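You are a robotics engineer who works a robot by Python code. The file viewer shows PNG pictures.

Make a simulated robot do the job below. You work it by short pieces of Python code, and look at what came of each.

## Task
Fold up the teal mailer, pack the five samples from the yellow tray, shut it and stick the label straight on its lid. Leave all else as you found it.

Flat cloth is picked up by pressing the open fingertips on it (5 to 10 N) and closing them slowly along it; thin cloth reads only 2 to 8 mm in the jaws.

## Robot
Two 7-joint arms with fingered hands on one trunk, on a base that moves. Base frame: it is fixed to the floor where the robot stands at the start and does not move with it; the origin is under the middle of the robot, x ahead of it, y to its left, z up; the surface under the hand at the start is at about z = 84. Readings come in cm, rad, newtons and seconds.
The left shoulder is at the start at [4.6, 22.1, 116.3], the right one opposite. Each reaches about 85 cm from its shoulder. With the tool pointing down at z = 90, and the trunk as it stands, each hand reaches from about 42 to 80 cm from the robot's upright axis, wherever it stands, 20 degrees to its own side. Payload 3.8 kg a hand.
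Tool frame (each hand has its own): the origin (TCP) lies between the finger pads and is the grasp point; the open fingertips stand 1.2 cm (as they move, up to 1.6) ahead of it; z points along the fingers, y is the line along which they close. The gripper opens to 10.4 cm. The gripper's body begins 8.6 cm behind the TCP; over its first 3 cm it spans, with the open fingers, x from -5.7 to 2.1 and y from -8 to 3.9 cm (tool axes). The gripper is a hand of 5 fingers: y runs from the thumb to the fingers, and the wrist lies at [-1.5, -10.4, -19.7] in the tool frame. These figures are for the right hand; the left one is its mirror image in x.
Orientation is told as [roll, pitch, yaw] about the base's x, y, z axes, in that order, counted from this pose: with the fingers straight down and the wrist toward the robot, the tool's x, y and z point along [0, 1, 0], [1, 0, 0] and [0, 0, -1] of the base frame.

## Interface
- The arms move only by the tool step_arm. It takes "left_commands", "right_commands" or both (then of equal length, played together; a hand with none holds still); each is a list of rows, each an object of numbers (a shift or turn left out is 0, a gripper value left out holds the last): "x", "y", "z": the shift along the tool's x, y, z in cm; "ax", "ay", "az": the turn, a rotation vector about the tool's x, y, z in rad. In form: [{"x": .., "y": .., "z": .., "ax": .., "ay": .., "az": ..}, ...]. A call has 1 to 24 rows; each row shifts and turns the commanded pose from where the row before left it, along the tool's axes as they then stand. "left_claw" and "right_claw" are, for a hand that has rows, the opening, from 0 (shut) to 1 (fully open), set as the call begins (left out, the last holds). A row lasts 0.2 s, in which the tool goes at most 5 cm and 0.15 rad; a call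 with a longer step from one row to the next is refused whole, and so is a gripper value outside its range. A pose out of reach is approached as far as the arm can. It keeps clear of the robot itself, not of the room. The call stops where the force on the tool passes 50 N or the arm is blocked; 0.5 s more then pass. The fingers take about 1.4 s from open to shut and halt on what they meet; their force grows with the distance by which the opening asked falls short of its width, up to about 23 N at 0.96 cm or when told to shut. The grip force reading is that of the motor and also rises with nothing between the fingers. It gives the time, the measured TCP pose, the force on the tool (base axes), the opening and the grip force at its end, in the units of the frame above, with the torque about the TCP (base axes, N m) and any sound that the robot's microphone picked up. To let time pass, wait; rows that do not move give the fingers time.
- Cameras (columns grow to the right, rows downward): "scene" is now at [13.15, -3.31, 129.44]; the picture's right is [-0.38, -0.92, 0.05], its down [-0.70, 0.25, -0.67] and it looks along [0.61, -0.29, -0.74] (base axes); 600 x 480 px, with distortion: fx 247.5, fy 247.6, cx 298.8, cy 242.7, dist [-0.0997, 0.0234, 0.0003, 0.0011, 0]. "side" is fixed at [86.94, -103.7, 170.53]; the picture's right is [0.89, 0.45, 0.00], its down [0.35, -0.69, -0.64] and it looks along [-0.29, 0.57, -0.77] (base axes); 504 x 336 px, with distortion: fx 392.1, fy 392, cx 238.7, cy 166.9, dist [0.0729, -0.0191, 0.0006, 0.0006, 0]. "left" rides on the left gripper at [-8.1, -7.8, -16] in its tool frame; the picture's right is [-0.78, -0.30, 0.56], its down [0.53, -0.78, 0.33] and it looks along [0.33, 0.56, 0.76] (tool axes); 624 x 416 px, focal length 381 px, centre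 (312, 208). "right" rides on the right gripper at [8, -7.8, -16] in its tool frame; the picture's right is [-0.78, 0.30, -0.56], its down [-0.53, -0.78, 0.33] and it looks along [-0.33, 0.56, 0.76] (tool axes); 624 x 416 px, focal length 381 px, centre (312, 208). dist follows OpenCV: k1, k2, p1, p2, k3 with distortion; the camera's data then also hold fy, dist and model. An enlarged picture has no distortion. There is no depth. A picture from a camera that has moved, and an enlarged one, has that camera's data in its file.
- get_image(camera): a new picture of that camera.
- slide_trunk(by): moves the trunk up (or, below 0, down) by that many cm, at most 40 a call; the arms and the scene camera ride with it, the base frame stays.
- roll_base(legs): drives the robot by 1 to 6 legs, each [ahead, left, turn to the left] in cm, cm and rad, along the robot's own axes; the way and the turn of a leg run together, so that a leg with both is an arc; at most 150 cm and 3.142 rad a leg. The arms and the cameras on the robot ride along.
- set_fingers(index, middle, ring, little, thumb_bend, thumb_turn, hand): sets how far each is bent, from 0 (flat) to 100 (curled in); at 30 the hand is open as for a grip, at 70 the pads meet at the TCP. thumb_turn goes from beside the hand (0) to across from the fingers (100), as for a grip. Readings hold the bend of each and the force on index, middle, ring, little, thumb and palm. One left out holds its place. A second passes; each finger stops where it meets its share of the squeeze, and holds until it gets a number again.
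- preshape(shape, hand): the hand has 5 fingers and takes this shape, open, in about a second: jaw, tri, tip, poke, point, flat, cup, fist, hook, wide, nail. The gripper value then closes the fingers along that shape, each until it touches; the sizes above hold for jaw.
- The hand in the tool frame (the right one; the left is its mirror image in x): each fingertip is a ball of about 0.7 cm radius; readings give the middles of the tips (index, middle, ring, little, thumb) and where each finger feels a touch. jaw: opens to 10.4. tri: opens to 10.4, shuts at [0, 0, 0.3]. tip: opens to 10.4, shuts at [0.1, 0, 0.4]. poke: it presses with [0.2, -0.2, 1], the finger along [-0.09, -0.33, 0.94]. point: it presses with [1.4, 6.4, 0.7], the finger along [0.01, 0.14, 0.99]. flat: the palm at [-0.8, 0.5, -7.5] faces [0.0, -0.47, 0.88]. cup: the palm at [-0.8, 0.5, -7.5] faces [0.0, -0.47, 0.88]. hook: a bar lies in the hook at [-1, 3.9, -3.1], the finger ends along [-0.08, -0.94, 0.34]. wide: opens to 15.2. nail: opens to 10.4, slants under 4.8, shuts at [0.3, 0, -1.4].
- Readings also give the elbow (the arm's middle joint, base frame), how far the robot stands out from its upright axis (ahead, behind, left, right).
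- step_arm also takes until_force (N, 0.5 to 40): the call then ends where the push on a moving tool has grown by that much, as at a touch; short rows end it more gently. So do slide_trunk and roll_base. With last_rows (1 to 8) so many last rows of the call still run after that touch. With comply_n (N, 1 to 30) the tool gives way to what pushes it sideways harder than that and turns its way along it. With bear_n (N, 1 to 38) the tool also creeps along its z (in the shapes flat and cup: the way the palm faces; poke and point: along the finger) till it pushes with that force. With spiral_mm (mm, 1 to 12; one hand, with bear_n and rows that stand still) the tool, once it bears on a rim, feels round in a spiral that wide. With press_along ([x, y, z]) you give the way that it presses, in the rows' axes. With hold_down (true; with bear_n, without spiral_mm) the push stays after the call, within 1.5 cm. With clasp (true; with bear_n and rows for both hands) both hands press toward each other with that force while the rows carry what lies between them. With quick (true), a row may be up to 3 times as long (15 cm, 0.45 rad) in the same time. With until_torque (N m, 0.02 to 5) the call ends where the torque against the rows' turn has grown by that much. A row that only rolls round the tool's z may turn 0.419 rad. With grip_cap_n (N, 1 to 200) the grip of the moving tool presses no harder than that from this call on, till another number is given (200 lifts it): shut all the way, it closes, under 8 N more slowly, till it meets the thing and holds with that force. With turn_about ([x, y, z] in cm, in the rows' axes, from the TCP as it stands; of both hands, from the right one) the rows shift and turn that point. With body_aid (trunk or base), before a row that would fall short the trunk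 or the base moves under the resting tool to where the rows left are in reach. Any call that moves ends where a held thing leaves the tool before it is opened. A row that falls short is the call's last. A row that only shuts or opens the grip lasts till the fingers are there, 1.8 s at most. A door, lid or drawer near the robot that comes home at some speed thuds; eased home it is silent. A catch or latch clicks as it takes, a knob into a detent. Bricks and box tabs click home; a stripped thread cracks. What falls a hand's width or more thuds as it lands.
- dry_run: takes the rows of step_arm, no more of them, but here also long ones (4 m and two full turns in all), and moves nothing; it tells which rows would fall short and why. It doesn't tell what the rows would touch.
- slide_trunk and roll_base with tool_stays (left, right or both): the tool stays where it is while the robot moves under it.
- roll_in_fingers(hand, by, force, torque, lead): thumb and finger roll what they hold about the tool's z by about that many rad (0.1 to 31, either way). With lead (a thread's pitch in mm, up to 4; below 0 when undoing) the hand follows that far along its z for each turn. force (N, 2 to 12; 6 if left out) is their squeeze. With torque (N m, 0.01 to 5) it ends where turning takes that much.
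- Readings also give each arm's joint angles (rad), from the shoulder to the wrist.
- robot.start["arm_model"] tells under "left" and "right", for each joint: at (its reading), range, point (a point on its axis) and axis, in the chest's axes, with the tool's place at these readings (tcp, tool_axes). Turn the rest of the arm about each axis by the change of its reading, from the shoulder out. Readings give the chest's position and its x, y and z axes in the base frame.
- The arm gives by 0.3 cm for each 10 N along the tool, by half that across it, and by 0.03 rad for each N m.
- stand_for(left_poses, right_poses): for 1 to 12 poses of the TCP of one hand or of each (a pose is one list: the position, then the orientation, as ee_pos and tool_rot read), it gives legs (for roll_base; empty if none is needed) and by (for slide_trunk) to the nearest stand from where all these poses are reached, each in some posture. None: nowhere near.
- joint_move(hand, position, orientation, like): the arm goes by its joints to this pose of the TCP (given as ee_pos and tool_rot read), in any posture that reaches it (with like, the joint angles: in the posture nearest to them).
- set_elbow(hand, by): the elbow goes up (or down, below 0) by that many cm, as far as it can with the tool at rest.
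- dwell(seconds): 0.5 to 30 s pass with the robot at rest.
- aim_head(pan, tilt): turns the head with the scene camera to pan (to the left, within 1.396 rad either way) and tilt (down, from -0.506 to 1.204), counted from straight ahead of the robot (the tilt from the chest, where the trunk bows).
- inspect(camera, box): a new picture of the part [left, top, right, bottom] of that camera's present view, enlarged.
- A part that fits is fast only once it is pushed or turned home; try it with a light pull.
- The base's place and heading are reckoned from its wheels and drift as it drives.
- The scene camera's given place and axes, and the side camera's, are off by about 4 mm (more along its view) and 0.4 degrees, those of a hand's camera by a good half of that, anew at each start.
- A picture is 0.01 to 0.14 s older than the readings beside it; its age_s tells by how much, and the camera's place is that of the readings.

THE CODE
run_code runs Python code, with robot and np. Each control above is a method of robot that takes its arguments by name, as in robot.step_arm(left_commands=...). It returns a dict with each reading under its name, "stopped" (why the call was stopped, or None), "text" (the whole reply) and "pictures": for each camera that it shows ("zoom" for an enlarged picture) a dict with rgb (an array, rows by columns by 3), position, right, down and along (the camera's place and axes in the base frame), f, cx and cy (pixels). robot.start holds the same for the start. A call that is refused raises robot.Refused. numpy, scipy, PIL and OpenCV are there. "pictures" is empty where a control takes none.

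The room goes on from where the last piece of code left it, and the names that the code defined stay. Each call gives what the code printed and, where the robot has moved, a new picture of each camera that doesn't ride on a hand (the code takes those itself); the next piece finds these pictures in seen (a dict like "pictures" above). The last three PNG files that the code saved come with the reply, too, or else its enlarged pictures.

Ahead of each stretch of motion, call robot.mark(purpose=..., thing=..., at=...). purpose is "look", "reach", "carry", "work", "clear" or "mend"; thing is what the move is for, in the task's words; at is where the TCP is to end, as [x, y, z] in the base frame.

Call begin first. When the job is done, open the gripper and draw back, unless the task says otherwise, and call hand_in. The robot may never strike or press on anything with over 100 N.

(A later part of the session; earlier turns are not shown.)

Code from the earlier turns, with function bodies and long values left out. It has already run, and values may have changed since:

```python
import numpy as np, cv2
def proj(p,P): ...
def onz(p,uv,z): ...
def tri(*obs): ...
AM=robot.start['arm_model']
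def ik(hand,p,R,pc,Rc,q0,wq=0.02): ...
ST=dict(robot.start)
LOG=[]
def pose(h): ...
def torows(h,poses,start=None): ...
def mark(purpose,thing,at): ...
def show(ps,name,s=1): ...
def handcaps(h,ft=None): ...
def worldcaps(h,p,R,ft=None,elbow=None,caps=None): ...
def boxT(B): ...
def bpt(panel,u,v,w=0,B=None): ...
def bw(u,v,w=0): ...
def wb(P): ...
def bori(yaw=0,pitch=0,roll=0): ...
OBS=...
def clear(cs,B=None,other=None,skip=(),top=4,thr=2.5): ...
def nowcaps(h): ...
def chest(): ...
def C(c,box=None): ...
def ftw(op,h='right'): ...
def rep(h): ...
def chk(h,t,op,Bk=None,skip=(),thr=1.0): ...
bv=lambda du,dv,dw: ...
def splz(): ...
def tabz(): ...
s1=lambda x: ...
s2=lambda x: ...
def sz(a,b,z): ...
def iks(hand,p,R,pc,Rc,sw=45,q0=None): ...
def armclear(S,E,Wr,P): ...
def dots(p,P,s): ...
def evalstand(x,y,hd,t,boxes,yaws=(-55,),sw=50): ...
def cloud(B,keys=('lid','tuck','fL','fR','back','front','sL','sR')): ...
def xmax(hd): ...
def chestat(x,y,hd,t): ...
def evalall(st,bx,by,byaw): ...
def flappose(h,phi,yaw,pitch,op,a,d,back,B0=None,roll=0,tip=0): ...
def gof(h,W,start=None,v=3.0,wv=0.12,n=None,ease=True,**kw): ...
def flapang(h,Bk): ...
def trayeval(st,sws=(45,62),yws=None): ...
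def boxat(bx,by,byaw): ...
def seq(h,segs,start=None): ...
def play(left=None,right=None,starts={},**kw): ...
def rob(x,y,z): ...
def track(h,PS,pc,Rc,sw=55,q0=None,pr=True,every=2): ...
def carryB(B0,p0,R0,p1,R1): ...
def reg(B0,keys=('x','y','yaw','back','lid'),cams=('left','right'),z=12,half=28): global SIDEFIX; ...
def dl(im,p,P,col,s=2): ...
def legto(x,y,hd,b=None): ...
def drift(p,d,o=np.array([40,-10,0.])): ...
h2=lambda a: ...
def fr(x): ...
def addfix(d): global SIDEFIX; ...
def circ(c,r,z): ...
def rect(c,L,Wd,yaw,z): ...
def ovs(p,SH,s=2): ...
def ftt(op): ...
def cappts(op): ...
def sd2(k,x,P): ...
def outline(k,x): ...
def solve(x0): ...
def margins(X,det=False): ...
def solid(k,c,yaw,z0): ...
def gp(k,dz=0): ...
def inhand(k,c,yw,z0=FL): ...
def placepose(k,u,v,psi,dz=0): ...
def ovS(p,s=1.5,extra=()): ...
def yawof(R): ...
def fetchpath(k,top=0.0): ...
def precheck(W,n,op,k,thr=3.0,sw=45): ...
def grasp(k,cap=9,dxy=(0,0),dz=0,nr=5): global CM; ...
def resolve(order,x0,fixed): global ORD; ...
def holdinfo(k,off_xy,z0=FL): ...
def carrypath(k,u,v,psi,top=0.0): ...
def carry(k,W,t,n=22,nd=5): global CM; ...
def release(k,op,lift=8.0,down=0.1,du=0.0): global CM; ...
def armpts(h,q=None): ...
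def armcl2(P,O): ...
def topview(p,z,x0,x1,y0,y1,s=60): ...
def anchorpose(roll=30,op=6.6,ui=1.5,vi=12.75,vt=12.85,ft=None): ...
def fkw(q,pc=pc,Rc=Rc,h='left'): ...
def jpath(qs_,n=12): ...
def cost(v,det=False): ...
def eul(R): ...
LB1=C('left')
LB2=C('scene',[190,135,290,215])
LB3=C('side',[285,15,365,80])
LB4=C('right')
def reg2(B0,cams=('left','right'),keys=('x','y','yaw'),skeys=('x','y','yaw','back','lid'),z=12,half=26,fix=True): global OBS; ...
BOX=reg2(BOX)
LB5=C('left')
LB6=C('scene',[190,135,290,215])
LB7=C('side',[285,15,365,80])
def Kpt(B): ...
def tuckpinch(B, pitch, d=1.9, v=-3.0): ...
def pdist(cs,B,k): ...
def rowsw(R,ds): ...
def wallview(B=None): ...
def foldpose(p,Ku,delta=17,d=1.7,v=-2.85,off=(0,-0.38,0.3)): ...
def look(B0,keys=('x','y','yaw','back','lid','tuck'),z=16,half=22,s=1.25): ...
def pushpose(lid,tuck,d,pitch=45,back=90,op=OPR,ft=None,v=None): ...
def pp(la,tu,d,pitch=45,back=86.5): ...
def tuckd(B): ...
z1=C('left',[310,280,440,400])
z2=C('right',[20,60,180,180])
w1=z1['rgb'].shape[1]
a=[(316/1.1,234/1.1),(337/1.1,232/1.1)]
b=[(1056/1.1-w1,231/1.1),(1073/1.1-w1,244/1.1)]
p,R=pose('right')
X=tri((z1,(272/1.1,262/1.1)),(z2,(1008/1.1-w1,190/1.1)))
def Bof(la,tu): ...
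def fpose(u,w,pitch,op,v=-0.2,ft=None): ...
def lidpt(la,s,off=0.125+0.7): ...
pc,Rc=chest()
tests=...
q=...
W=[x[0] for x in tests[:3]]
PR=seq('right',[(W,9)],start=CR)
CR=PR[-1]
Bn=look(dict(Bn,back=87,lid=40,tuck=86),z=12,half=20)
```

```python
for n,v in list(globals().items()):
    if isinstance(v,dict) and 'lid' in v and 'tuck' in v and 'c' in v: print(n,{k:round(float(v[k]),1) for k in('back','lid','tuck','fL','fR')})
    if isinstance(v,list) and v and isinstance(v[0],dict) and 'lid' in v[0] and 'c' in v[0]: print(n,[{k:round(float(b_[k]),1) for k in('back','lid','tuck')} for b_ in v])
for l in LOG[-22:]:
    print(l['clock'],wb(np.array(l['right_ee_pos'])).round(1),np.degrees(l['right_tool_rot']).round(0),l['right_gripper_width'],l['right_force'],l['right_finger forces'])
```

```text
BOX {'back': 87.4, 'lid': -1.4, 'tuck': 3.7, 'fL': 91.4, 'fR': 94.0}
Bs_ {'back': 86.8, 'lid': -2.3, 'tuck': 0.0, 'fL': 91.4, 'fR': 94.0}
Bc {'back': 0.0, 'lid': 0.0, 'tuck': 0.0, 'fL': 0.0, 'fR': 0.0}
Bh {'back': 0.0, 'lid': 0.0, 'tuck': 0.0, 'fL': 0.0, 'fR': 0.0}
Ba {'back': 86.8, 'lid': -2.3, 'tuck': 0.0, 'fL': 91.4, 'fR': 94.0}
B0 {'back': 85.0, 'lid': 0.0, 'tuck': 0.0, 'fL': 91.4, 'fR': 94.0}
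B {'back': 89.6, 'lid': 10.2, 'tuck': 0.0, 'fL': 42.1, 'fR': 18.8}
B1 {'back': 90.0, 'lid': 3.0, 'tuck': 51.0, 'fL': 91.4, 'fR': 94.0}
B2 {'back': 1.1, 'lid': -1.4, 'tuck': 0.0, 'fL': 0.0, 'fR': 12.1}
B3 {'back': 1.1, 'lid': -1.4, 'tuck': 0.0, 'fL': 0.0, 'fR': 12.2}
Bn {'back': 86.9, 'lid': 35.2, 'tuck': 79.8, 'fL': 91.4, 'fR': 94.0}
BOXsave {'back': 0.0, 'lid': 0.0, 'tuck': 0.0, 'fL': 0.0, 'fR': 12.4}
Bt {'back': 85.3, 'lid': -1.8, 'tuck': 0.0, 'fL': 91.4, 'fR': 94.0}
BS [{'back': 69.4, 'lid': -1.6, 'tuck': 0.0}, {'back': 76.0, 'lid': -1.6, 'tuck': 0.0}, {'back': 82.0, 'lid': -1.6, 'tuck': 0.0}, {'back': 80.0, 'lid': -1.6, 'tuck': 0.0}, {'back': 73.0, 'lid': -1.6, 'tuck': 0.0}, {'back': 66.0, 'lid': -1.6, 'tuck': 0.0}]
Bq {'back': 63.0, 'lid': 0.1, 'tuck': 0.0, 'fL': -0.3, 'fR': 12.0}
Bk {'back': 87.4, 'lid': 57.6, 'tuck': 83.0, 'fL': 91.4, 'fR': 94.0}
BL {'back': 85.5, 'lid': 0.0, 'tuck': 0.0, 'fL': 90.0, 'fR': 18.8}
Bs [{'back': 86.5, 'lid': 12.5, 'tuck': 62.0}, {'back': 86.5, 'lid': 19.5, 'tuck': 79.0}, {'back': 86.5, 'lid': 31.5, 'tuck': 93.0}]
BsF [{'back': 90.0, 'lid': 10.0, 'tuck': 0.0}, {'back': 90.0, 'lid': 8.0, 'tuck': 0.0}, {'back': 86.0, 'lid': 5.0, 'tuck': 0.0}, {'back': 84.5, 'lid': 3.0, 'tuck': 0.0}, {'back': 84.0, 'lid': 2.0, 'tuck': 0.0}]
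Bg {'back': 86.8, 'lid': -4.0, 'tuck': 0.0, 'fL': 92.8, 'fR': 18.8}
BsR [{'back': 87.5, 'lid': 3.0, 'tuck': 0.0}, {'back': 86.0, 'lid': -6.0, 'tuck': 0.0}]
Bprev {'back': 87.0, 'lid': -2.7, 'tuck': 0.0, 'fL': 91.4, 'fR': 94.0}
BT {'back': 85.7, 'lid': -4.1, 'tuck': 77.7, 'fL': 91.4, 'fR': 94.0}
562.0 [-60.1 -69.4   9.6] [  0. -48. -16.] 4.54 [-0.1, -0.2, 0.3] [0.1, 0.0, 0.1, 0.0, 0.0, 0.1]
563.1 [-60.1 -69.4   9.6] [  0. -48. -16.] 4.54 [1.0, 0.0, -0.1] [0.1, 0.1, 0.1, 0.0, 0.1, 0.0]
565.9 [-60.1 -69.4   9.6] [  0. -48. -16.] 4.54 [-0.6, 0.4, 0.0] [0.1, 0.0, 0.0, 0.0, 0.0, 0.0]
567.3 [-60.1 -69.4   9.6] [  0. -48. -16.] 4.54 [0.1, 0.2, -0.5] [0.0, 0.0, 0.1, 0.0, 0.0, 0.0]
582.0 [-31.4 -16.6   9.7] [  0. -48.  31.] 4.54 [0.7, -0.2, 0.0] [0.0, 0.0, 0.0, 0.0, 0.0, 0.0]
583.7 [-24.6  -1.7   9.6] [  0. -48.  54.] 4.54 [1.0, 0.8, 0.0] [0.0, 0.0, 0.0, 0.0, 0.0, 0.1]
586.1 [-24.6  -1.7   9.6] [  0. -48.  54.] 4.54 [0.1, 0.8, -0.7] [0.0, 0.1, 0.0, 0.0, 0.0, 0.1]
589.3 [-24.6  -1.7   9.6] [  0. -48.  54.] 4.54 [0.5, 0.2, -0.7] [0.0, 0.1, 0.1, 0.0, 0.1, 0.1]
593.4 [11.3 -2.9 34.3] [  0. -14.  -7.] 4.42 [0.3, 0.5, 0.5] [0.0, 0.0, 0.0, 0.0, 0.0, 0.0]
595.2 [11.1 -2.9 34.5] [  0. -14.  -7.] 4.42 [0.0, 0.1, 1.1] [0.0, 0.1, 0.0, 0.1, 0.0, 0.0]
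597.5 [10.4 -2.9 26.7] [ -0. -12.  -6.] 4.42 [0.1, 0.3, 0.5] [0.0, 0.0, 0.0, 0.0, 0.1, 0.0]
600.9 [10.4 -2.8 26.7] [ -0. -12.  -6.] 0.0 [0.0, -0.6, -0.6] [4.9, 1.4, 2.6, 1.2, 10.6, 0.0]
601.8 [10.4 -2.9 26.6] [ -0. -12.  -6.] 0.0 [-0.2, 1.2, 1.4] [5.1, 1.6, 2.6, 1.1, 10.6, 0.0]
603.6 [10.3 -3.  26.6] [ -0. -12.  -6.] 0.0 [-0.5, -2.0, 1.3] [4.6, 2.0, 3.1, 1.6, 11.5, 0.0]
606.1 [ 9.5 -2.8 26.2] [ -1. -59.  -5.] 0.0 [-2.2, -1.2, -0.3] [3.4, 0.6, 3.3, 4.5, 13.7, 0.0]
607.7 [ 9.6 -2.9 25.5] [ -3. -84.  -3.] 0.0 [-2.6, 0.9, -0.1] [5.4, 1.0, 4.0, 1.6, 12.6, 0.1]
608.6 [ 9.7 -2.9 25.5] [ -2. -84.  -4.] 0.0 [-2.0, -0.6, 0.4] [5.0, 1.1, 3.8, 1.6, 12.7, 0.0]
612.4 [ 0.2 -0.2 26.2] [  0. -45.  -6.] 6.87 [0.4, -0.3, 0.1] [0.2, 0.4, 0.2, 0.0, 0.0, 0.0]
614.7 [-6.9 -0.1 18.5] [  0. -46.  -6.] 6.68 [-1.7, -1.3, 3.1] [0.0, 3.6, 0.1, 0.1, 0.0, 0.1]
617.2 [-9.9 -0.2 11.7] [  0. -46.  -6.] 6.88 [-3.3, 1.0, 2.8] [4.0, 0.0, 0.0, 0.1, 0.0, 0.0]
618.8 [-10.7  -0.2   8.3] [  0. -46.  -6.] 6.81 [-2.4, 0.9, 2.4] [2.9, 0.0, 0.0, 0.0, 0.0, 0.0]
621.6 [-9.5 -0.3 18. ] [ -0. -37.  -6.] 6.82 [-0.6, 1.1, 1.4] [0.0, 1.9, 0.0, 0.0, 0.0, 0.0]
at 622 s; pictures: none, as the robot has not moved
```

```python
W=[fpose(-3.0,24.0,33,10.4),fpose(-0.5,27.0,30,10.4)]
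mark('mend','mailer lid',W[-1][0])
PR=seq('right',[(W,7)],start=CR); r=play(right=PR,starts={'right':CR},right_claw=10.4/15.2); CR=PR[-1]
print(r['right_fingertips'],r['right_finger bends'] if 'right_finger bends' in r else [k for k in r if 'right' in k])
Bn=look(dict(Bn,back=87,lid=24,tuck=66),z=14,half=22); print('tip',wb(bpt('tuck',40.7,0,0,Bn)).round(2),'edge',wb(bpt('lid',33.05,0,0,Bn)).round(2))
```

```text
t 624.0 stopped: None {'left_still pressing with': 18, 'left_touch': [[-0.61, 4.06, 1.12], None, None, None, [0.2, -4.4, 1.13]], "right joints allow a turn about the tool's z of": [1.571, -4.189]}
  right [58.47, -18.48, 108.67] [ -0.2 -30.4  -6. ] F [0.4, 0.8, -0.7] w 9.84 ff [0.1, 0.0, 0.0, 0.1, 0.0, 0.1] elb [ 27. -35.  95.]
  off target right [-0.32 -0.02 -0.03]
[[0.57, 5.8, 0.26], [-1.1, 5.91, 0.41], [-2.81, 6.05, 0.0], [-4.23, 5.48, -1.67], [-0.05, -5.88, 0.07]] ['right_ee_pos', 'right_tool_rot', 'right_force', 'right_moment', 'right_gripper_width', 'right_grasp_force', 'right_shape', 'right_bend', 'right_finger forces', 'right_fingertips', 'right_joint angles', 'right_elbow', "right joints allow a turn about the tool's z of"]
{'x': 64.56, 'y': -18.85, 'yaw': -5.85, 'back': 87.42, 'lid': 32.02, 'tuck': 58.47} n 583 med 0.05
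tip [-6.96  0.   22.79] edge [ 0.68  0.01 22.52]
at 624 s; pictures: scene, side, a.png, c.png
```

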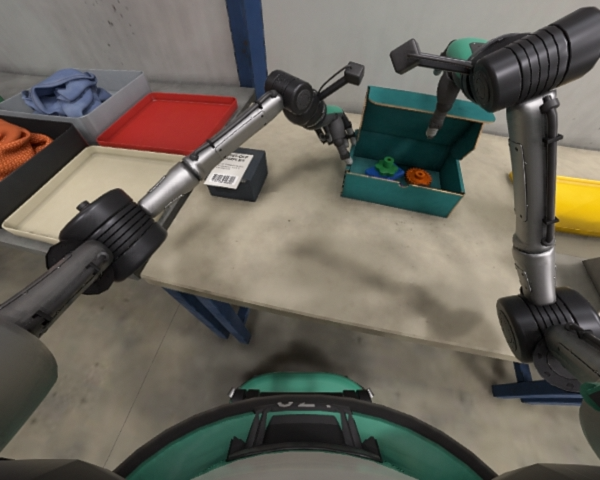

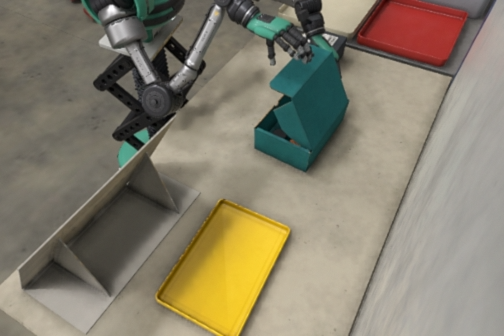

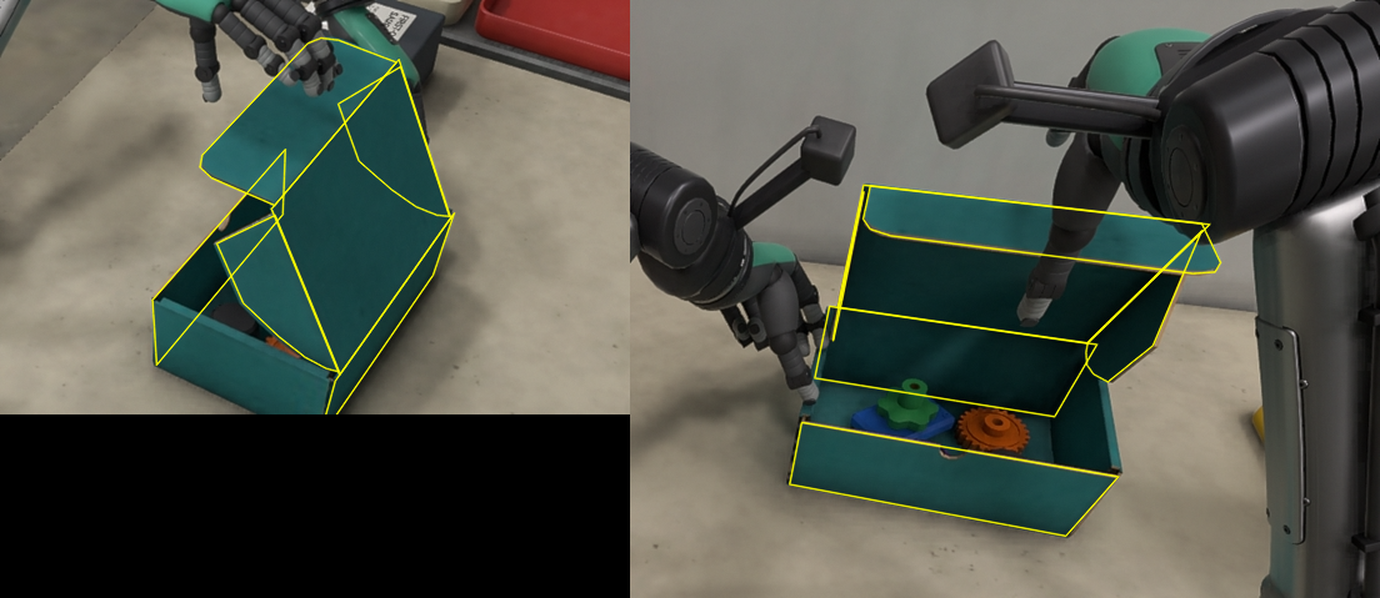

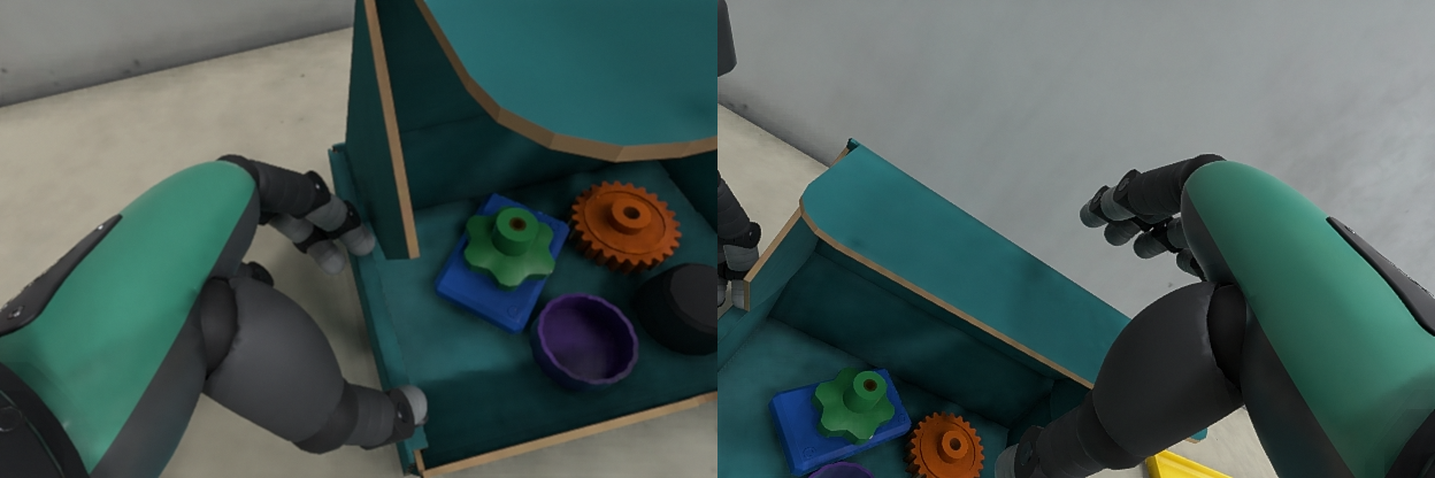

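```python
from scipy.optimize import brentq
OP2=5.3; FT2=ftw(OP2,'right'); print(FT2.round(2))
def tpose(la,tu,d,pitch,gap=0.0,ft=None,v=-0.2):
    ft=FT2 if ft is None else np.array(ft); R=bori(0,pitch); c=bpt('tuck',33.05+d,0,-(0.125+0.72+gap),Bof(la,tu)); tcp=c-R@ft[4]
    return (tcp+bv(0,v-wb(tcp)[1],0),R)
def fgap(t,la,ft=None):
    ft=FT2 if ft is None else np.array(ft); T=np.linalg.inv(boxT(Bof(la,90))['lid']); P=(t[0]+ft[:3]@t[1].T)@T[:3,:3].T+T[:3,3]
    i=np.argmax(P[:,2]); return -P[i,2]-0.125-0.7, 33.05-P[i,0]
def both(la,tu,d,fg=-0.15,tg=-0.2,ft=None):
    pt=brentq(lambda p:fgap(tpose(la,tu,d,p,tg,ft),la,ft)[0]-fg,-30,60); return tpose(la,tu,d,pt,tg,ft),pt
for a in [(43,86,4.2),(50,98,4.1),(57,103,4.0),(63,104,3.9),(69,103,3.8)]:
    t,pt=both(*a); print(a,'pitch',round(pt,1),'s',round(fgap(t,a[0])[1],1),'th',wb(t[0]+t[1]@FT2[4]).round(1),'tip',wb(bpt('tuck',40.7,0,0,Bof(*a[:2]))).round(1))
pc,Rc=chest(); q=np.array(ST['right_joint angles'])
for a in [(29.4,58.5,4.3,22,1.2),(29.4,58.5,4.3,20,0),(36,72,4.25,18,-0.05),(43,86,4.2,15,-0.15),(50,98,4.1,14,-0.2)]:
    t=tpose(*a); Bk=Bof(*a[:2]); q,e,el,wr=ik('right',*t,pc,Rc,q); cs=worldcaps('right',*t,elbow=el,caps=handcaps('right',FT2))
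    print(a,wb(t[0]).round(1),'th',wb(t[0]+t[1]@FT2[4]).round(1),'f',wb(t[0]+t[1]@FT2[1]).round(1),np.round(fgap(t,a[0]),1),round(e,2),q.round(2),clear(cs,Bk,other=nowcaps('left'),thr=1.5))
print(wb(pose('right')[0]),[wb(pose('right')[0]+pose('right')[1]@np.array(f)).round(1) for f in ST['right_fingertips']])
```

```text
[[ 0.6   3.35  0.35]
 [-1.1   3.35  0.4 ]
 [-2.75  3.45  0.  ]
 [-4.25  3.4  -1.56]
 [ 0.   -3.45  0.25]]
(43, 86, 4.2) pitch -0.6 s 3.9 th [-6.1 -0.2 18.1] tip [-8.4 -0.  15.4]
(50, 98, 4.1) pitch 6.5 s 4.7 th [-6.5 -0.2 15.6] tip [-7.9  0.  12.3]
(57, 103, 4.0) pitch 12.2 s 5.2 th [-7.  -0.2 13.6] tip [-7.6 -0.  10. ]
(63, 104, 3.9) pitch 17.0 s 5.3 th [-7.4 -0.2 12. ] tip [-7.6 -0.   8.2]
(69, 103, 3.8) pitch 21.9 s 5.3 th [-7.8 -0.2 10.4] tip [-7.7 -0.   6.5]
(29.4, 58.5, 4.3, 22, 1.2) [-0.4 -0.2 26.2] th [-3.5 -0.2 24.7] f [ 2.8 -1.3 27.1] [ 3.3 -3. ] 0.0 [ 0.94  0.38 -0.26  1.93  0.1  -1.7   0.48] [(1.0, 'thc', 'tuck')]
(29.4, 58.5, 4.3, 20, 0) [-0.4 -0.2 24.9] th [-3.6 -0.2 23.5] f [ 2.9 -1.3 25.7] [ 2.6 -1.7] 0.0 [ 0.92  0.38 -0.26  1.92  0.11 -1.7   0.48] [(-0.1, 'thc', 'tuck')]
(36, 72, 4.25, 18, -0.05) [-2.  -0.2 22.2] th [-5.2 -0.2 20.9] f [ 1.3 -1.3 22.9] [1.8 0.2] 0.0 [ 0.85  0.39 -0.26  1.97  0.11 -1.72  0.5 ] [(-0.2, 'thc', 'tuck')]
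(43, 86, 4.2, 15, -0.15) [-2.9 -0.2 19.3] th [-6.1 -0.2 18.1] f [ 0.5 -1.3 19.7] [1.  2.3] 0.0 [ 0.78  0.39 -0.25  1.99  0.11 -1.72  0.52] [(-0.3, 'thc', 'tuck'), (0.9, 'f0c', 'lid')]
(50, 98, 4.1, 14, -0.2) [-3.3 -0.2 16.7] th [-6.5 -0.2 15.6] f [ 0.1 -1.3 17.1] [0.4 4.1] 0.0 [ 0.72  0.39 -0.25  2.    0.1  -1.68  0.53] [(-0.4, 'thc', 'tuck'), (0.3, 'f1c', 'lid'), (2.7, 'cam', 'other:cam')]
[-6.098 -0.251 24.32 ] [array([-1. ,  0.3, 27. ]), array([-0.8, -1.4, 27. ]), array([-0.9, -3.1, 27.4]), array([-2.2, -4.5, 28.5]), array([-11.1,  -0.3,  21.3])]
at 624 s; pictures: none, as the robot has not moved
```

```python
VV=-1.5
def both(la,tu,d,fg=-0.15,tg=-0.2,ft=None):
    pt=brentq(lambda p:fgap(tpose(la,tu,d,p,tg,ft),la,ft)[0]-fg,-30,60); return tpose(la,tu,d,pt,tg,ft,v=VV),pt
WA=[(bw(-4.6,-0.6,26.9),bori(0,27)),tpose(29.4,58.5,4.3,22,1.3,v=VV),tpose(29.4,58.5,4.2,20,0,v=VV)]
WB=[tpose(36,72,4.2,18,-0.05,v=VV),tpose(43,86,4.15,15,-0.15,v=VV),tpose(50,98,4.1,13,-0.2,v=VV),both(57,103,4.0)[0]]
WC=[both(63,104,3.9)[0],both(69,103,3.8)[0]]
BB=[Bof(29.4,58.5)]*3+[Bof(36,72),Bof(43,86),Bof(50,98),Bof(57,103),Bof(63,104),Bof(69,103)]
q=np.array(ST['right_joint angles'])
for t,Bk in zip(WA+WB+WC,BB):
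    q,e,el,wr=ik('right',*t,pc,Rc,q); cs=worldcaps('right',*t,elbow=el,caps=handcaps('right',FT2))
    print(wb(t[0]).round(1),'th',wb(t[0]+t[1]@FT2[4]).round(1),round(e,2),q.round(2),clear(cs,Bk,other=nowcaps('left'),thr=2.5))
PR=seq('right',[(WA,7)],start=CR)
print([wb(t[0]+t[1]@FT2[4]).round(1).tolist() for t in PR])
```

```text
[-4.6 -0.6 26.9] th [-7.6 -0.6 25.1] 0.0 [ 0.83  0.42 -0.25  2.14  0.06 -1.73  0.52] [(1.4, 'thc', 'tuck')]
[-0.4 -1.5 26.3] th [-3.5 -1.5 24.8] 0.0 [ 0.92  0.4  -0.23  1.94  0.12 -1.69  0.47] [(1.1, 'thc', 'tuck')]
[-0.3 -1.5 24.9] th [-3.5 -1.5 23.5] 0.0 [ 0.91  0.4  -0.23  1.93  0.13 -1.7   0.47] [(-0.1, 'thc', 'tuck')]
[-1.9 -1.5 22.3] th [-5.1 -1.5 21. ] 0.0 [ 0.83  0.41 -0.23  1.98  0.13 -1.71  0.49] [(-0.2, 'thc', 'tuck'), (1.8, 'f0c', 'lid')]
[-2.8 -1.5 19.3] th [-6.1 -1.5 18.2] 0.0 [ 0.77  0.41 -0.22  2.    0.14 -1.71  0.5 ] [(-0.3, 'thc', 'tuck'), (0.9, 'f1c', 'lid')]
[-3.2 -1.5 16.6] th [-6.5 -1.5 15.6] 0.0 [ 0.71  0.41 -0.22  2.    0.14 -1.69  0.51] [(-0.3, 'thc', 'tuck'), (0.3, 'f0c', 'lid'), (3.6, 'cam', 'other:cam')]
[-3.7 -1.5 14.6] th [-7.  -1.5 13.6] 0.0 [ 0.66  0.41 -0.22  2.01  0.13 -1.66  0.52] [(-0.3, 'thc', 'tuck'), (-0.2, 'f0c', 'lid'), (3.2, 'cam', 'other:cam')]
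[-4.2 -1.5 13.3] th [-7.4 -1.5 12. ] 0.0 [ 0.56  0.45 -0.24  2.08  0.07 -1.56  0.57] [(-0.3, 'thc', 'tuck'), (-0.2, 'f0c', 'lid'), (2.4, 'elbow', 'table')]
[-4.6 -1.5 11.9] th [-7.8 -1.5 10.4] 0.0 [ 0.46  0.48 -0.25  2.13 -0.   -1.44  0.64] [(-0.3, 'thc', 'tuck'), (-0.2, 'f0c', 'lid'), (1.6, 'elbow', 'table'), (1.8, 'thc', 'front')]
[[-8.4, -0.3, 23.6], [-8.0, -0.5, 24.7], [-7.1, -0.7, 25.1], [-5.2, -1.2, 25.1], [-3.7, -1.5, 24.9], [-3.5, -1.5, 24.5], [-3.5, -1.5, 23.5]]
at 624 s; pictures: none, as the robot has not moved
```

```python
WA[0]=(bw(-5.4,-0.5,27.0),bori(0,27))
mark('reach','mailer lid',WA[-1][0])
PR=seq('right',[(WA,8)],start=CR); r=play(right=PR,starts={'right':CR},right_claw=OP2/15.2); CR=PR[-1]
if not r['stopped']:
    mark('work','mailer lid',WB[-1][0])
    PR=seq('right',[(WB,13)],start=CR); r=play(right=PR,starts={'right':CR}); CR=PR[-1]
print(r['right_fingertips'],r['left_force'],r['left_finger forces'])
Bn=look(dict(Bn,back=87.4,lid=58,tuck=100),z=11,half=20); print(tuckd(Bn)); print('tip',wb(bpt('tuck',40.7,0,0,Bn)).round(2),'edge',wb(bpt('lid',33.05,0,0,Bn)).round(2))
```

```text
t 626.1 stopped: None {'left_still pressing with': 18, 'left_touch': [[-0.61, 4.07, 1.07], None, None, None, [0.19, -4.4, 1.1]], 'right_touch': [None, None, None, None, [0.37, -3.87, 1.23]], "right joints allow a turn about the tool's z of": [1.571, -3.491]}
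  right [64.12, -20.19, 109.26] [ -0.1 -20.   -5.9] F [0.0, -0.8, 0.2] w 5.41 ff [0.0, 0.0, 0.1, 0.0, 0.4, 0.0] elb [ 31. -32.  99.]
t 629.2 stopped: None {'left_still pressing with': 18, 'left_touch': [[-0.58, 4.16, 1.14], None, None, None, [0.11, -4.28, 1.15]], 'right_touch': [None, None, None, None, [-0.04, -3.09, 0.56]], "right joints allow a turn about the tool's z of": [1.571, -3.665]}
  right [60.54, -19.87, 99.06] [  0.1 -11.9  -5.8] F [-4.0, -0.4, 4.3] w 5.47 ff [0.0, 0.1, 0.0, 0.1, 5.5, 0.0] elb [ 26. -34.  94.]
[[0.61, 3.41, 0.42], [-1.04, 3.4, 0.44], [-2.86, 3.41, 0.07], [-4.33, 3.6, -1.18], [-0.05, -3.55, 0.34]] [2.1, 2.6, 17.1] [7.3, 0.0, 0.0, 0.1, 10.6, 0.0]
{'x': 64.53, 'y': -18.85, 'yaw': -5.98, 'back': 87.29, 'lid': 63.35, 'tuck': 99.05} n 629 med 0.033
[[2.99, -1.48, -0.2]]
tip [-8.24  0.02  9.08] edge [-5.58  0.02 16.26]
at 629 s; pictures: scene, side, a.png, c.png
```

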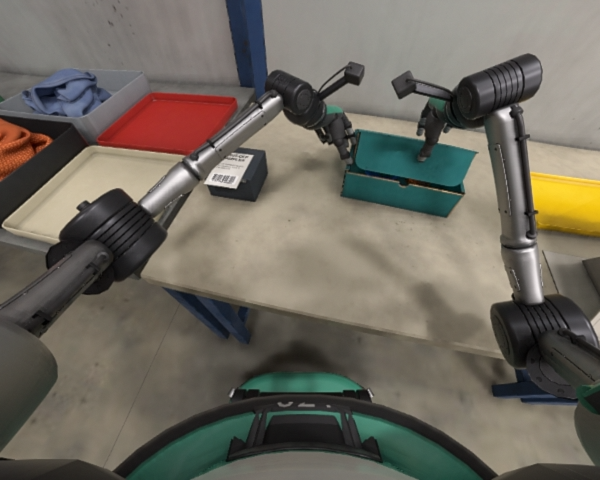

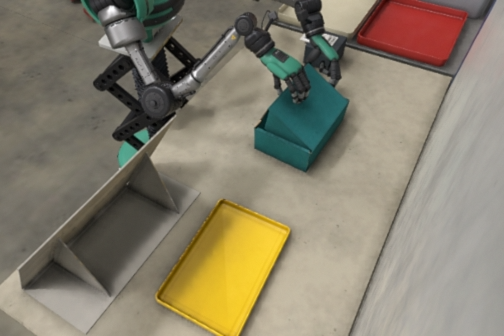

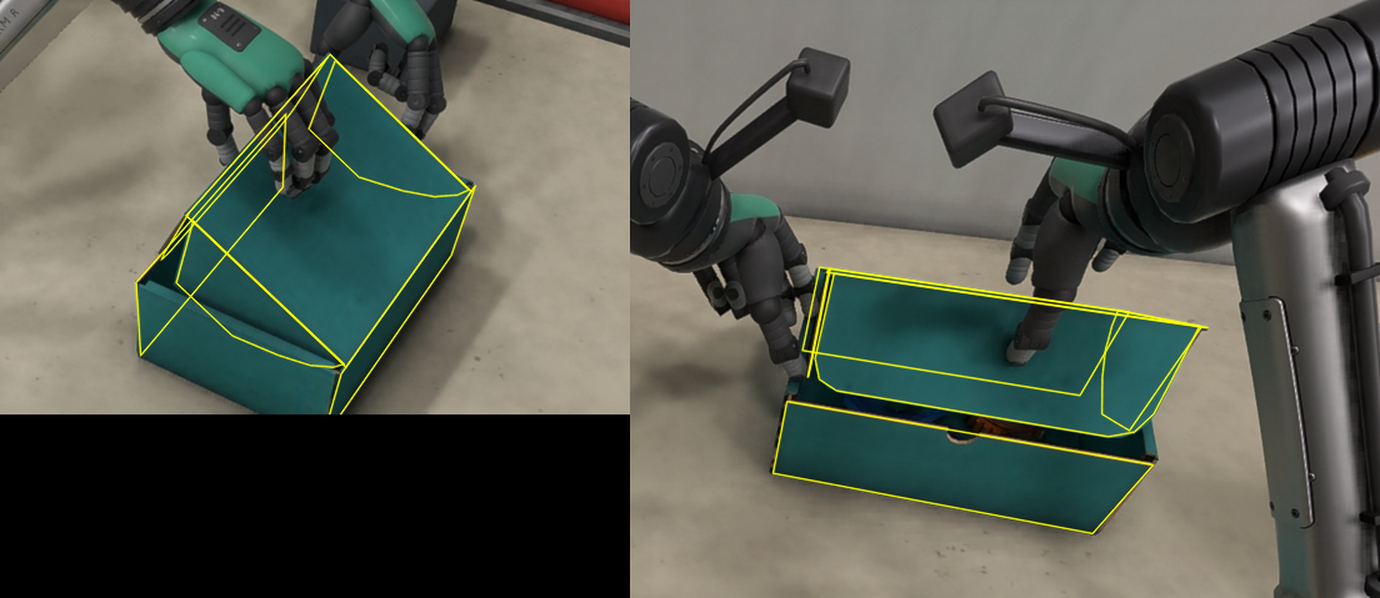

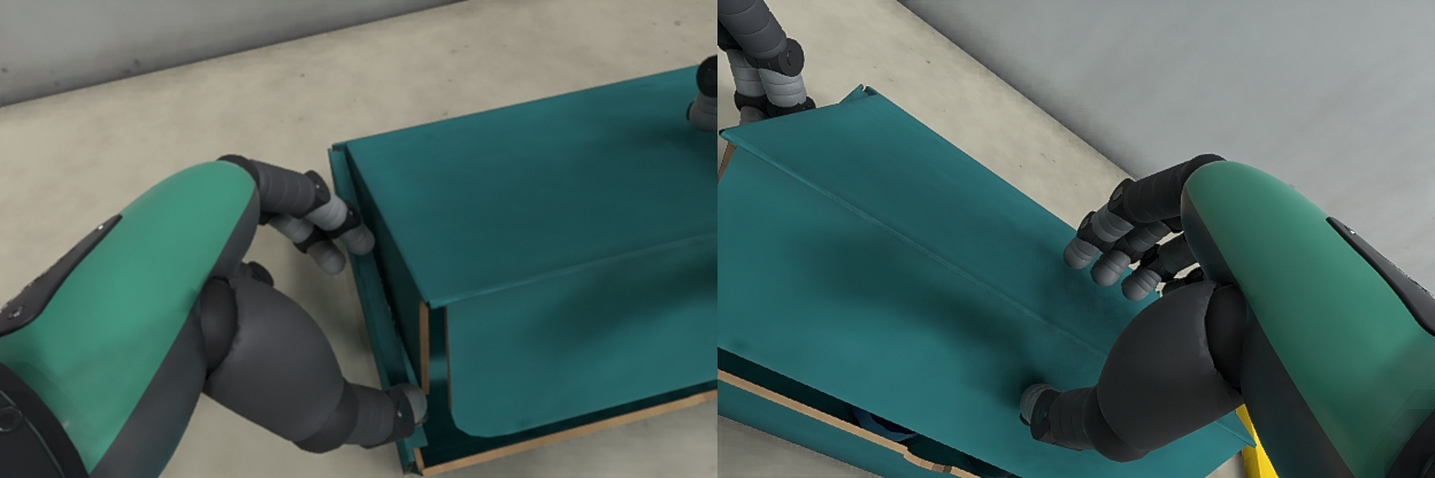

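```python
print(wb(CR[0]).round(2),wb(tpose(60.6,99,2.9,12,0,v=VV)[0]).round(2),wb(pose('right')[0]).round(2))
WC=[]
for a in [(64,102.5,2.9),(69,102.5,2.9),(74,99,2.85)]:
    t,pt=both(*a,fg=0.0,tg=-0.35); WC.append(t); print(a,round(pt,1),wb(t[0]).round(2),'th',wb(t[0]+t[1]@FT2[4]).round(1),'s',round(fgap(t,a[0])[1],1),'tip',wb(bpt('tuck',40.7,0,0,Bof(*a[:2]))).round(1))
    q,e,el,wr=ik('right',*t,pc,Rc,np.array(ST['right_joint angles'])); print('   ',el.round(1),clear(worldcaps('right',*t,elbow=el,caps=handcaps('right',FT2)),Bof(*a[:2]),other=nowcaps('left'),thr=2.5))
```

```text
[-3.68 -1.5  14.58] [-4.04 -1.5  14.8 ] [-3.9  -1.42 14.71]
(64, 102.5, 2.9) 8.9 [-3.8  -1.5  13.48] th [-7.2 -1.5 12.7] s 5.8 tip [-7.8 -0.   8. ]
    [ 26.3 -33.9  94.3] [(-0.5, 'thc', 'tuck'), (-0.1, 'f1c', 'lid'), (2.7, 'cam', 'other:cam')]
(69, 102.5, 2.9) 13.9 [-4.21 -1.5  12.36] th [-7.5 -1.5 11.3] s 5.8 tip [-7.7 -0.   6.5]
    [ 24.1 -34.8  93.1] [(-0.5, 'thc', 'tuck'), (-0.1, 'f1c', 'lid'), (2.5, 'elbow', 'table'), (3.8, 'cam', 'other:cam')]
(74, 99, 2.85) 18.4 [-4.68 -1.5  11.28] th [-7.9 -1.5 10. ] s 5.7 tip [-8.   0.   5.1]
    [ 21.9 -35.7  92. ] [(-0.5, 'thc', 'tuck'), (-0.0, 'f0c', 'lid'), (1.4, 'elbow', 'table'), (1.4, 'thc', 'front')]
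at 629 s; pictures: none, as the robot has not moved
```

```python
WC[0]=tpose(64,102.5,2.9,12,-0.35,v=VV)
mark('work','mailer lid',WC[-1][0])
PR=seq('right',[(WC,8)],start=CR); r=play(right=PR,starts={'right':CR},until_force=6); CR=PR[-1] if not r['stopped'] else pose('right')
print(r['left_force'],r['left_finger forces'])
Bn=look(dict(Bn,back=87.4,lid=76,tuck=99),z=9,half=19); print(tuckd(Bn)); print('tip',wb(bpt('tuck',40.7,0,0,Bn)).round(2),'edge',wb(bpt('lid',33.05,0,0,Bn)).round(2))
```

```text
t 631.4 stopped: None {'left_still pressing with': 18, 'left_touch': [[-0.66, 4.16, 1.12], None, None, None, [0.08, -4.34, 1.1]], 'right_touch': [None, None, None, None, [0.0, -2.81, 0.56]], "right joints allow a turn about the tool's z of": [1.745, -4.014]}
  right [59.46, -19.92, 95.69] [  0.  -18.2  -5.6] F [-4.4, -0.9, 1.4] w 5.28 ff [0.1, 0.1, 0.0, 0.1, 4.4, 0.0] elb [ 22. -36.  92.]
[1.5, 2.3, 17.6] [8.0, 0.0, 0.0, 0.1, 10.5, 0.0]
{'x': 64.57, 'y': -18.85, 'yaw': -5.94, 'back': 87.23, 'lid': 75.24, 'tuck': 97.38} n 514 med 0.041
[[3.27, -1.61, -0.0]]
tip [-8.23  0.01  5.62] edge [-6.88  0.01 13.15]
at 631 s; pictures: scene, side, a.png, c.png
```

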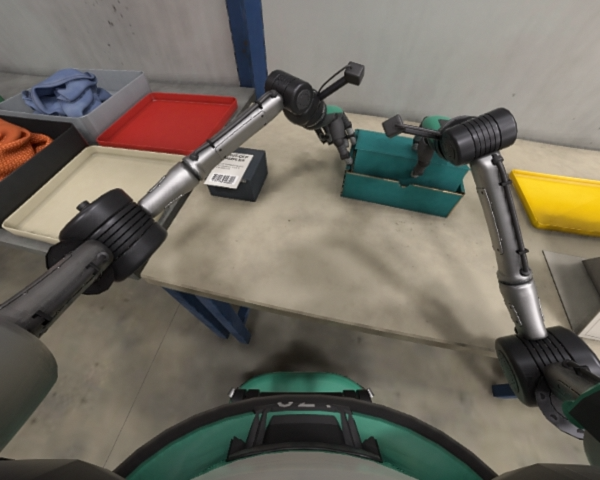

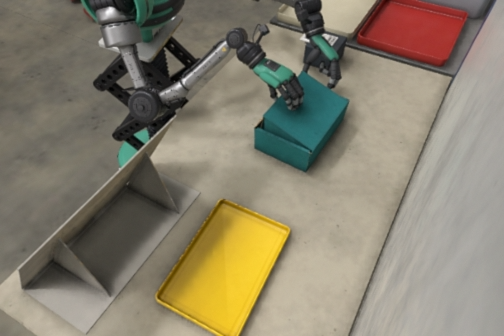

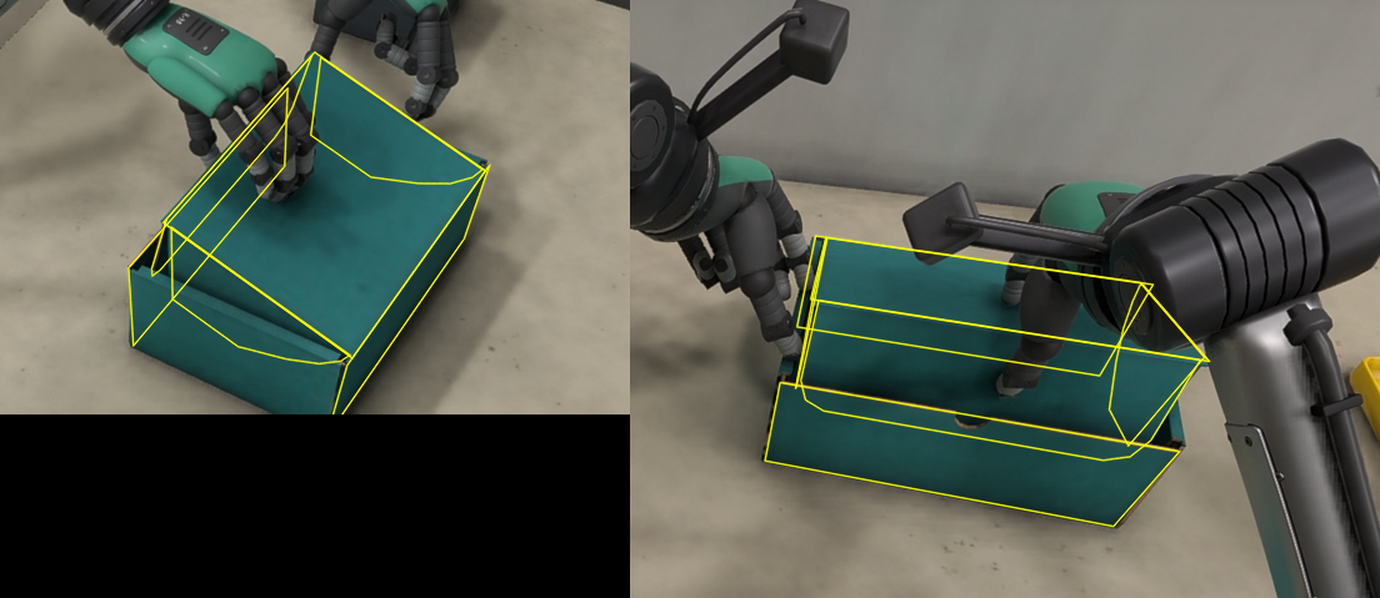

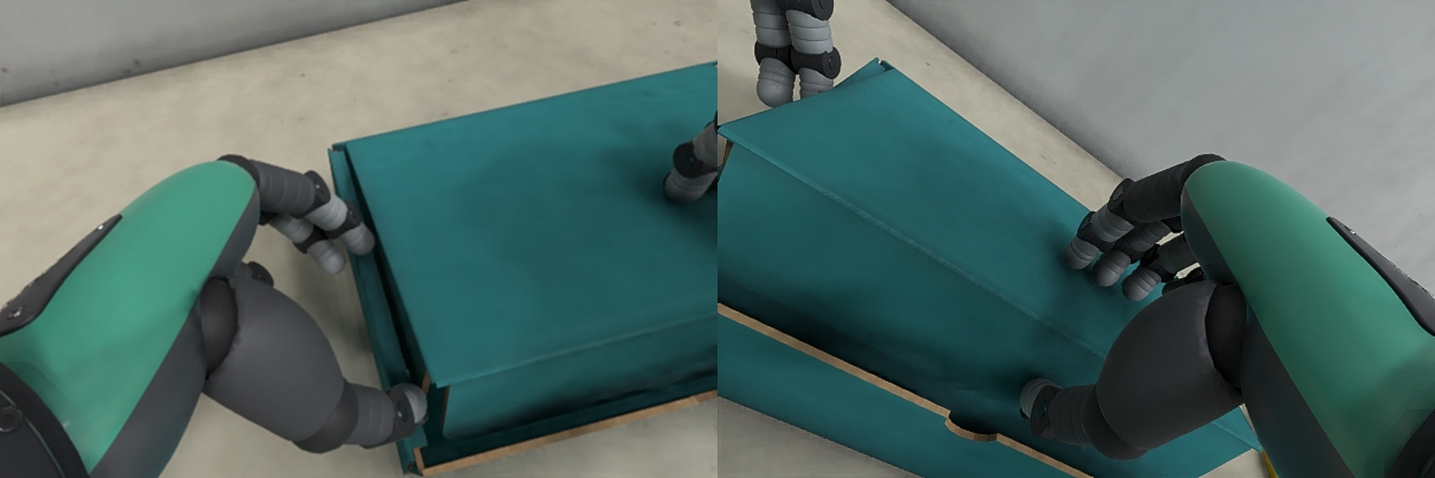

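```python
ps=C('scene'); uv=proj(ps,np.array([56,20.5,91.5])); print(uv)
L1=C('scene',[uv[0]-50,uv[1]-40,uv[0]+50,uv[1]+40])
ps=C('side'); uv=proj(ps,np.array([56,20.5,90])); print(uv)
L2=C('side',[uv[0]-45,max(uv[1]-30,0),uv[0]+45,max(uv[1]-30,0)+60])
show([L1,L2],'a.png',1.2)
show([LB1,LB2,LB3],'b.png',0.8); show([LB4,LB5,LB6,LB7],'c.png',0.75)
for n in ['LB1','LB2','LB3','LB4','LB5','LB6','LB7']: p=globals()[n]; print(n,p.get('name'),p['position'].round(1),p['along'].round(2),p['f'])
```

```text
[232.41 166.74]
[320.336  44.236]
LB1 left [ 45.3   9.5 117. ] [ 0.64  0.07 -0.76] 380.8
LB2 scene [ 13.4  -2.1 128.5] [ 0.55  0.09 -0.83] 1406.7
LB3 side [  86.7 -103.4  170.7] [-0.29  0.57 -0.77] 2024.1
LB4 right [ 23.6 -27.1  98.9] [ 0.82  0.56 -0.1 ] 380.8
LB5 left [ 28.4  19.9 114.7] [ 0.89 -0.14 -0.43] 380.8
LB6 scene [ 13.5  -2.1 128.4] [ 0.55  0.09 -0.83] 1406.7
LB7 side [  86.5 -103.   170.7] [-0.29  0.57 -0.77] 2024.1
at 631 s; pictures: a.png, b.png, c.png
```

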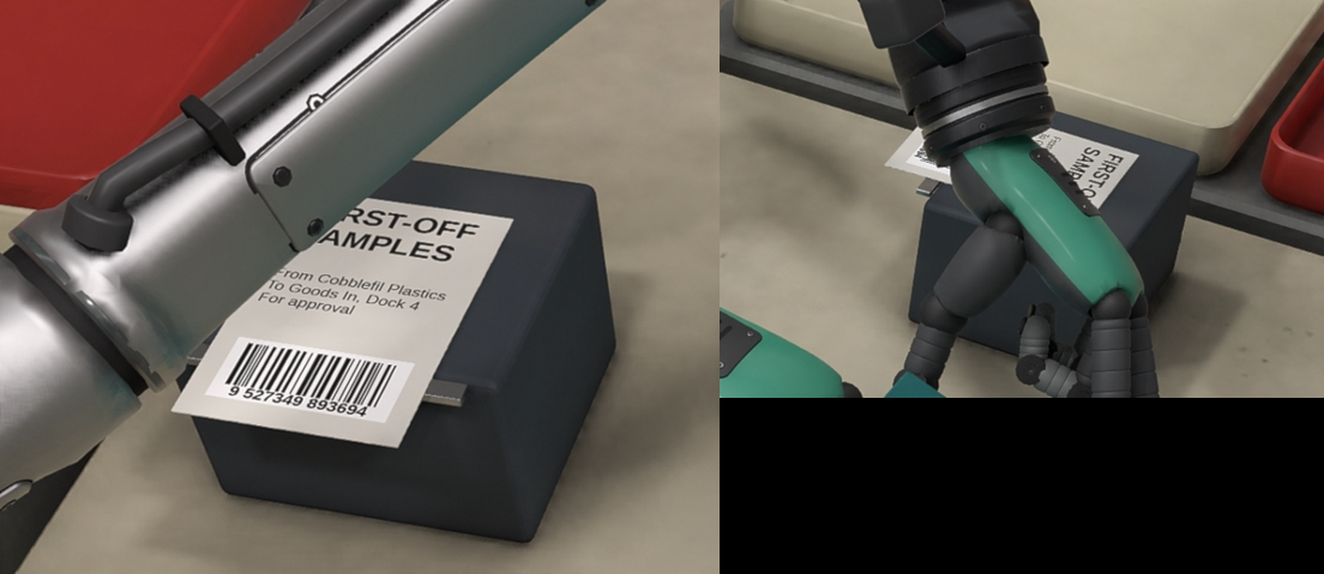

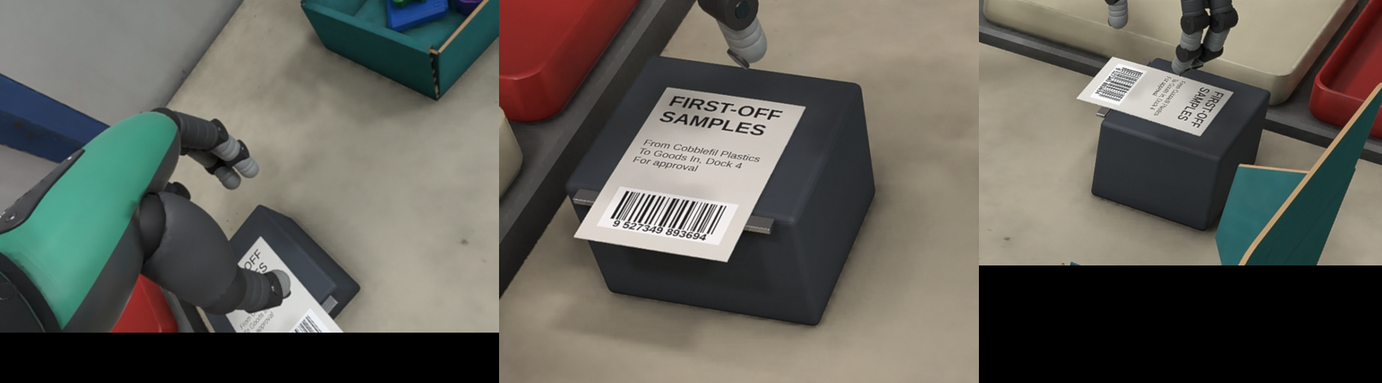

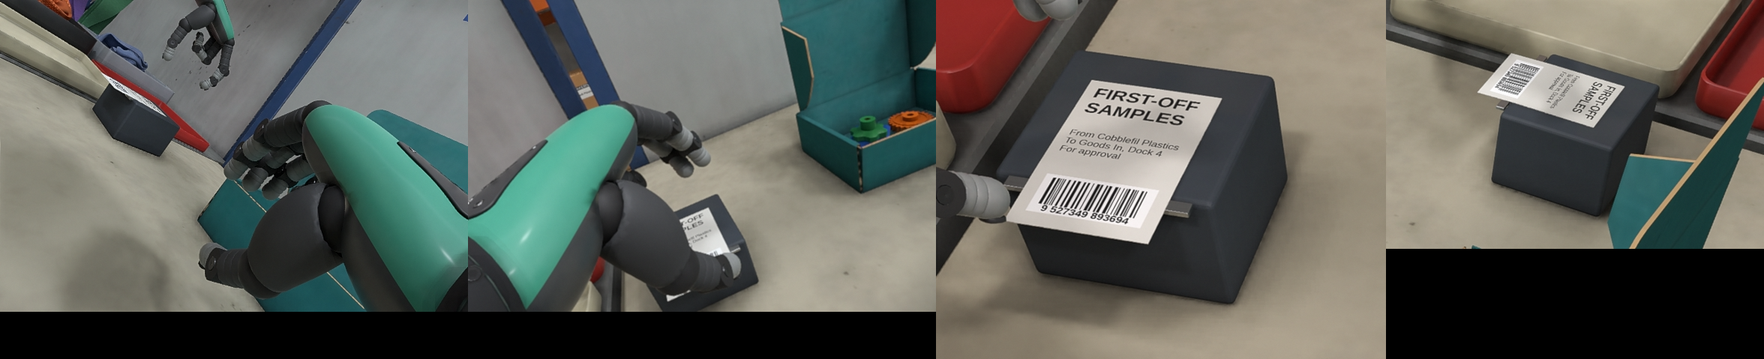

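```python
w1=L1['rgb'].shape[1]; s=1.2
cs1={'nl':(171/s,412/s),'nr':(398.5/s,447.5/s),'fr':(513.5/s,218.5/s)}
cs2={'nr':(884.5/s-w1,165/s),'fl':(1139/s-w1,153/s)}
X=tri((L1,cs1['nr']),(L2,cs2['nr'])); print('nr tri',X[0].round(2),np.round(X[1],2))
for k,v in cs1.items(): print(k,onz(L1,v,91.6).round(2))
for k,v in cs2.items(): print('side',k,onz(L2,v,91.6).round(2))
print({k:(np.min(P,0).round(0),np.max(P,0).round(0)) for k,P in OBS.items()})
print(ST['left_joint angles'],ST['left_elbow'],ST['left_fingertips'])
show([C('scene',[195,140,255,188])],'a.png',2)
```

```text
nr tri [49.03 17.34 91.75] [0.05 0.05]
nl [49.54 25.   91.6 ]
nr [49.12 17.37 91.6 ]
fr [60.69 16.78 91.6 ]
side nr [48.96 17.65 91.6 ]
side fl [60.72 24.91 91.6 ]
{'card': (array([ 27., -94.,  84.]), array([ 48., -51., 110.])), 'disp': (array([49., 14., 84.]), array([64., 27., 92.])), 'tray': (array([ 55., -82.,  86.]), array([ 75., -52.,  86.])), 'ltable': (array([30., 33., 81.]), array([41., 69., 87.])), 'case': (array([ 62., -21.,  85.]), array([ 72., -11.,  86.])), 'cap': (array([ 58., -20.,  85.]), array([ 63., -14.,  86.])), 'gear': (array([ 63., -28.,  85.]), array([ 70., -21.,  87.])), 'foot': (array([ 57., -27.,  86.]), array([ 62., -22.,  87.])), 'knob': (array([ 64., -19.,  87.]), array([ 70., -13.,  89.]))}
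[1.187, 0.154, -0.956, 1.23, 0.878, -1.051, 0.84] [27.45, 24.11, 103.01] [[-0.87, 3.89, 0.47], [0.86, 3.75, 0.39], [2.54, -0.72, -5.62], [3.63, -0.79, -6.2], [-0.39, -3.99, 0.27]]
at 631 s; pictures: a.png
```

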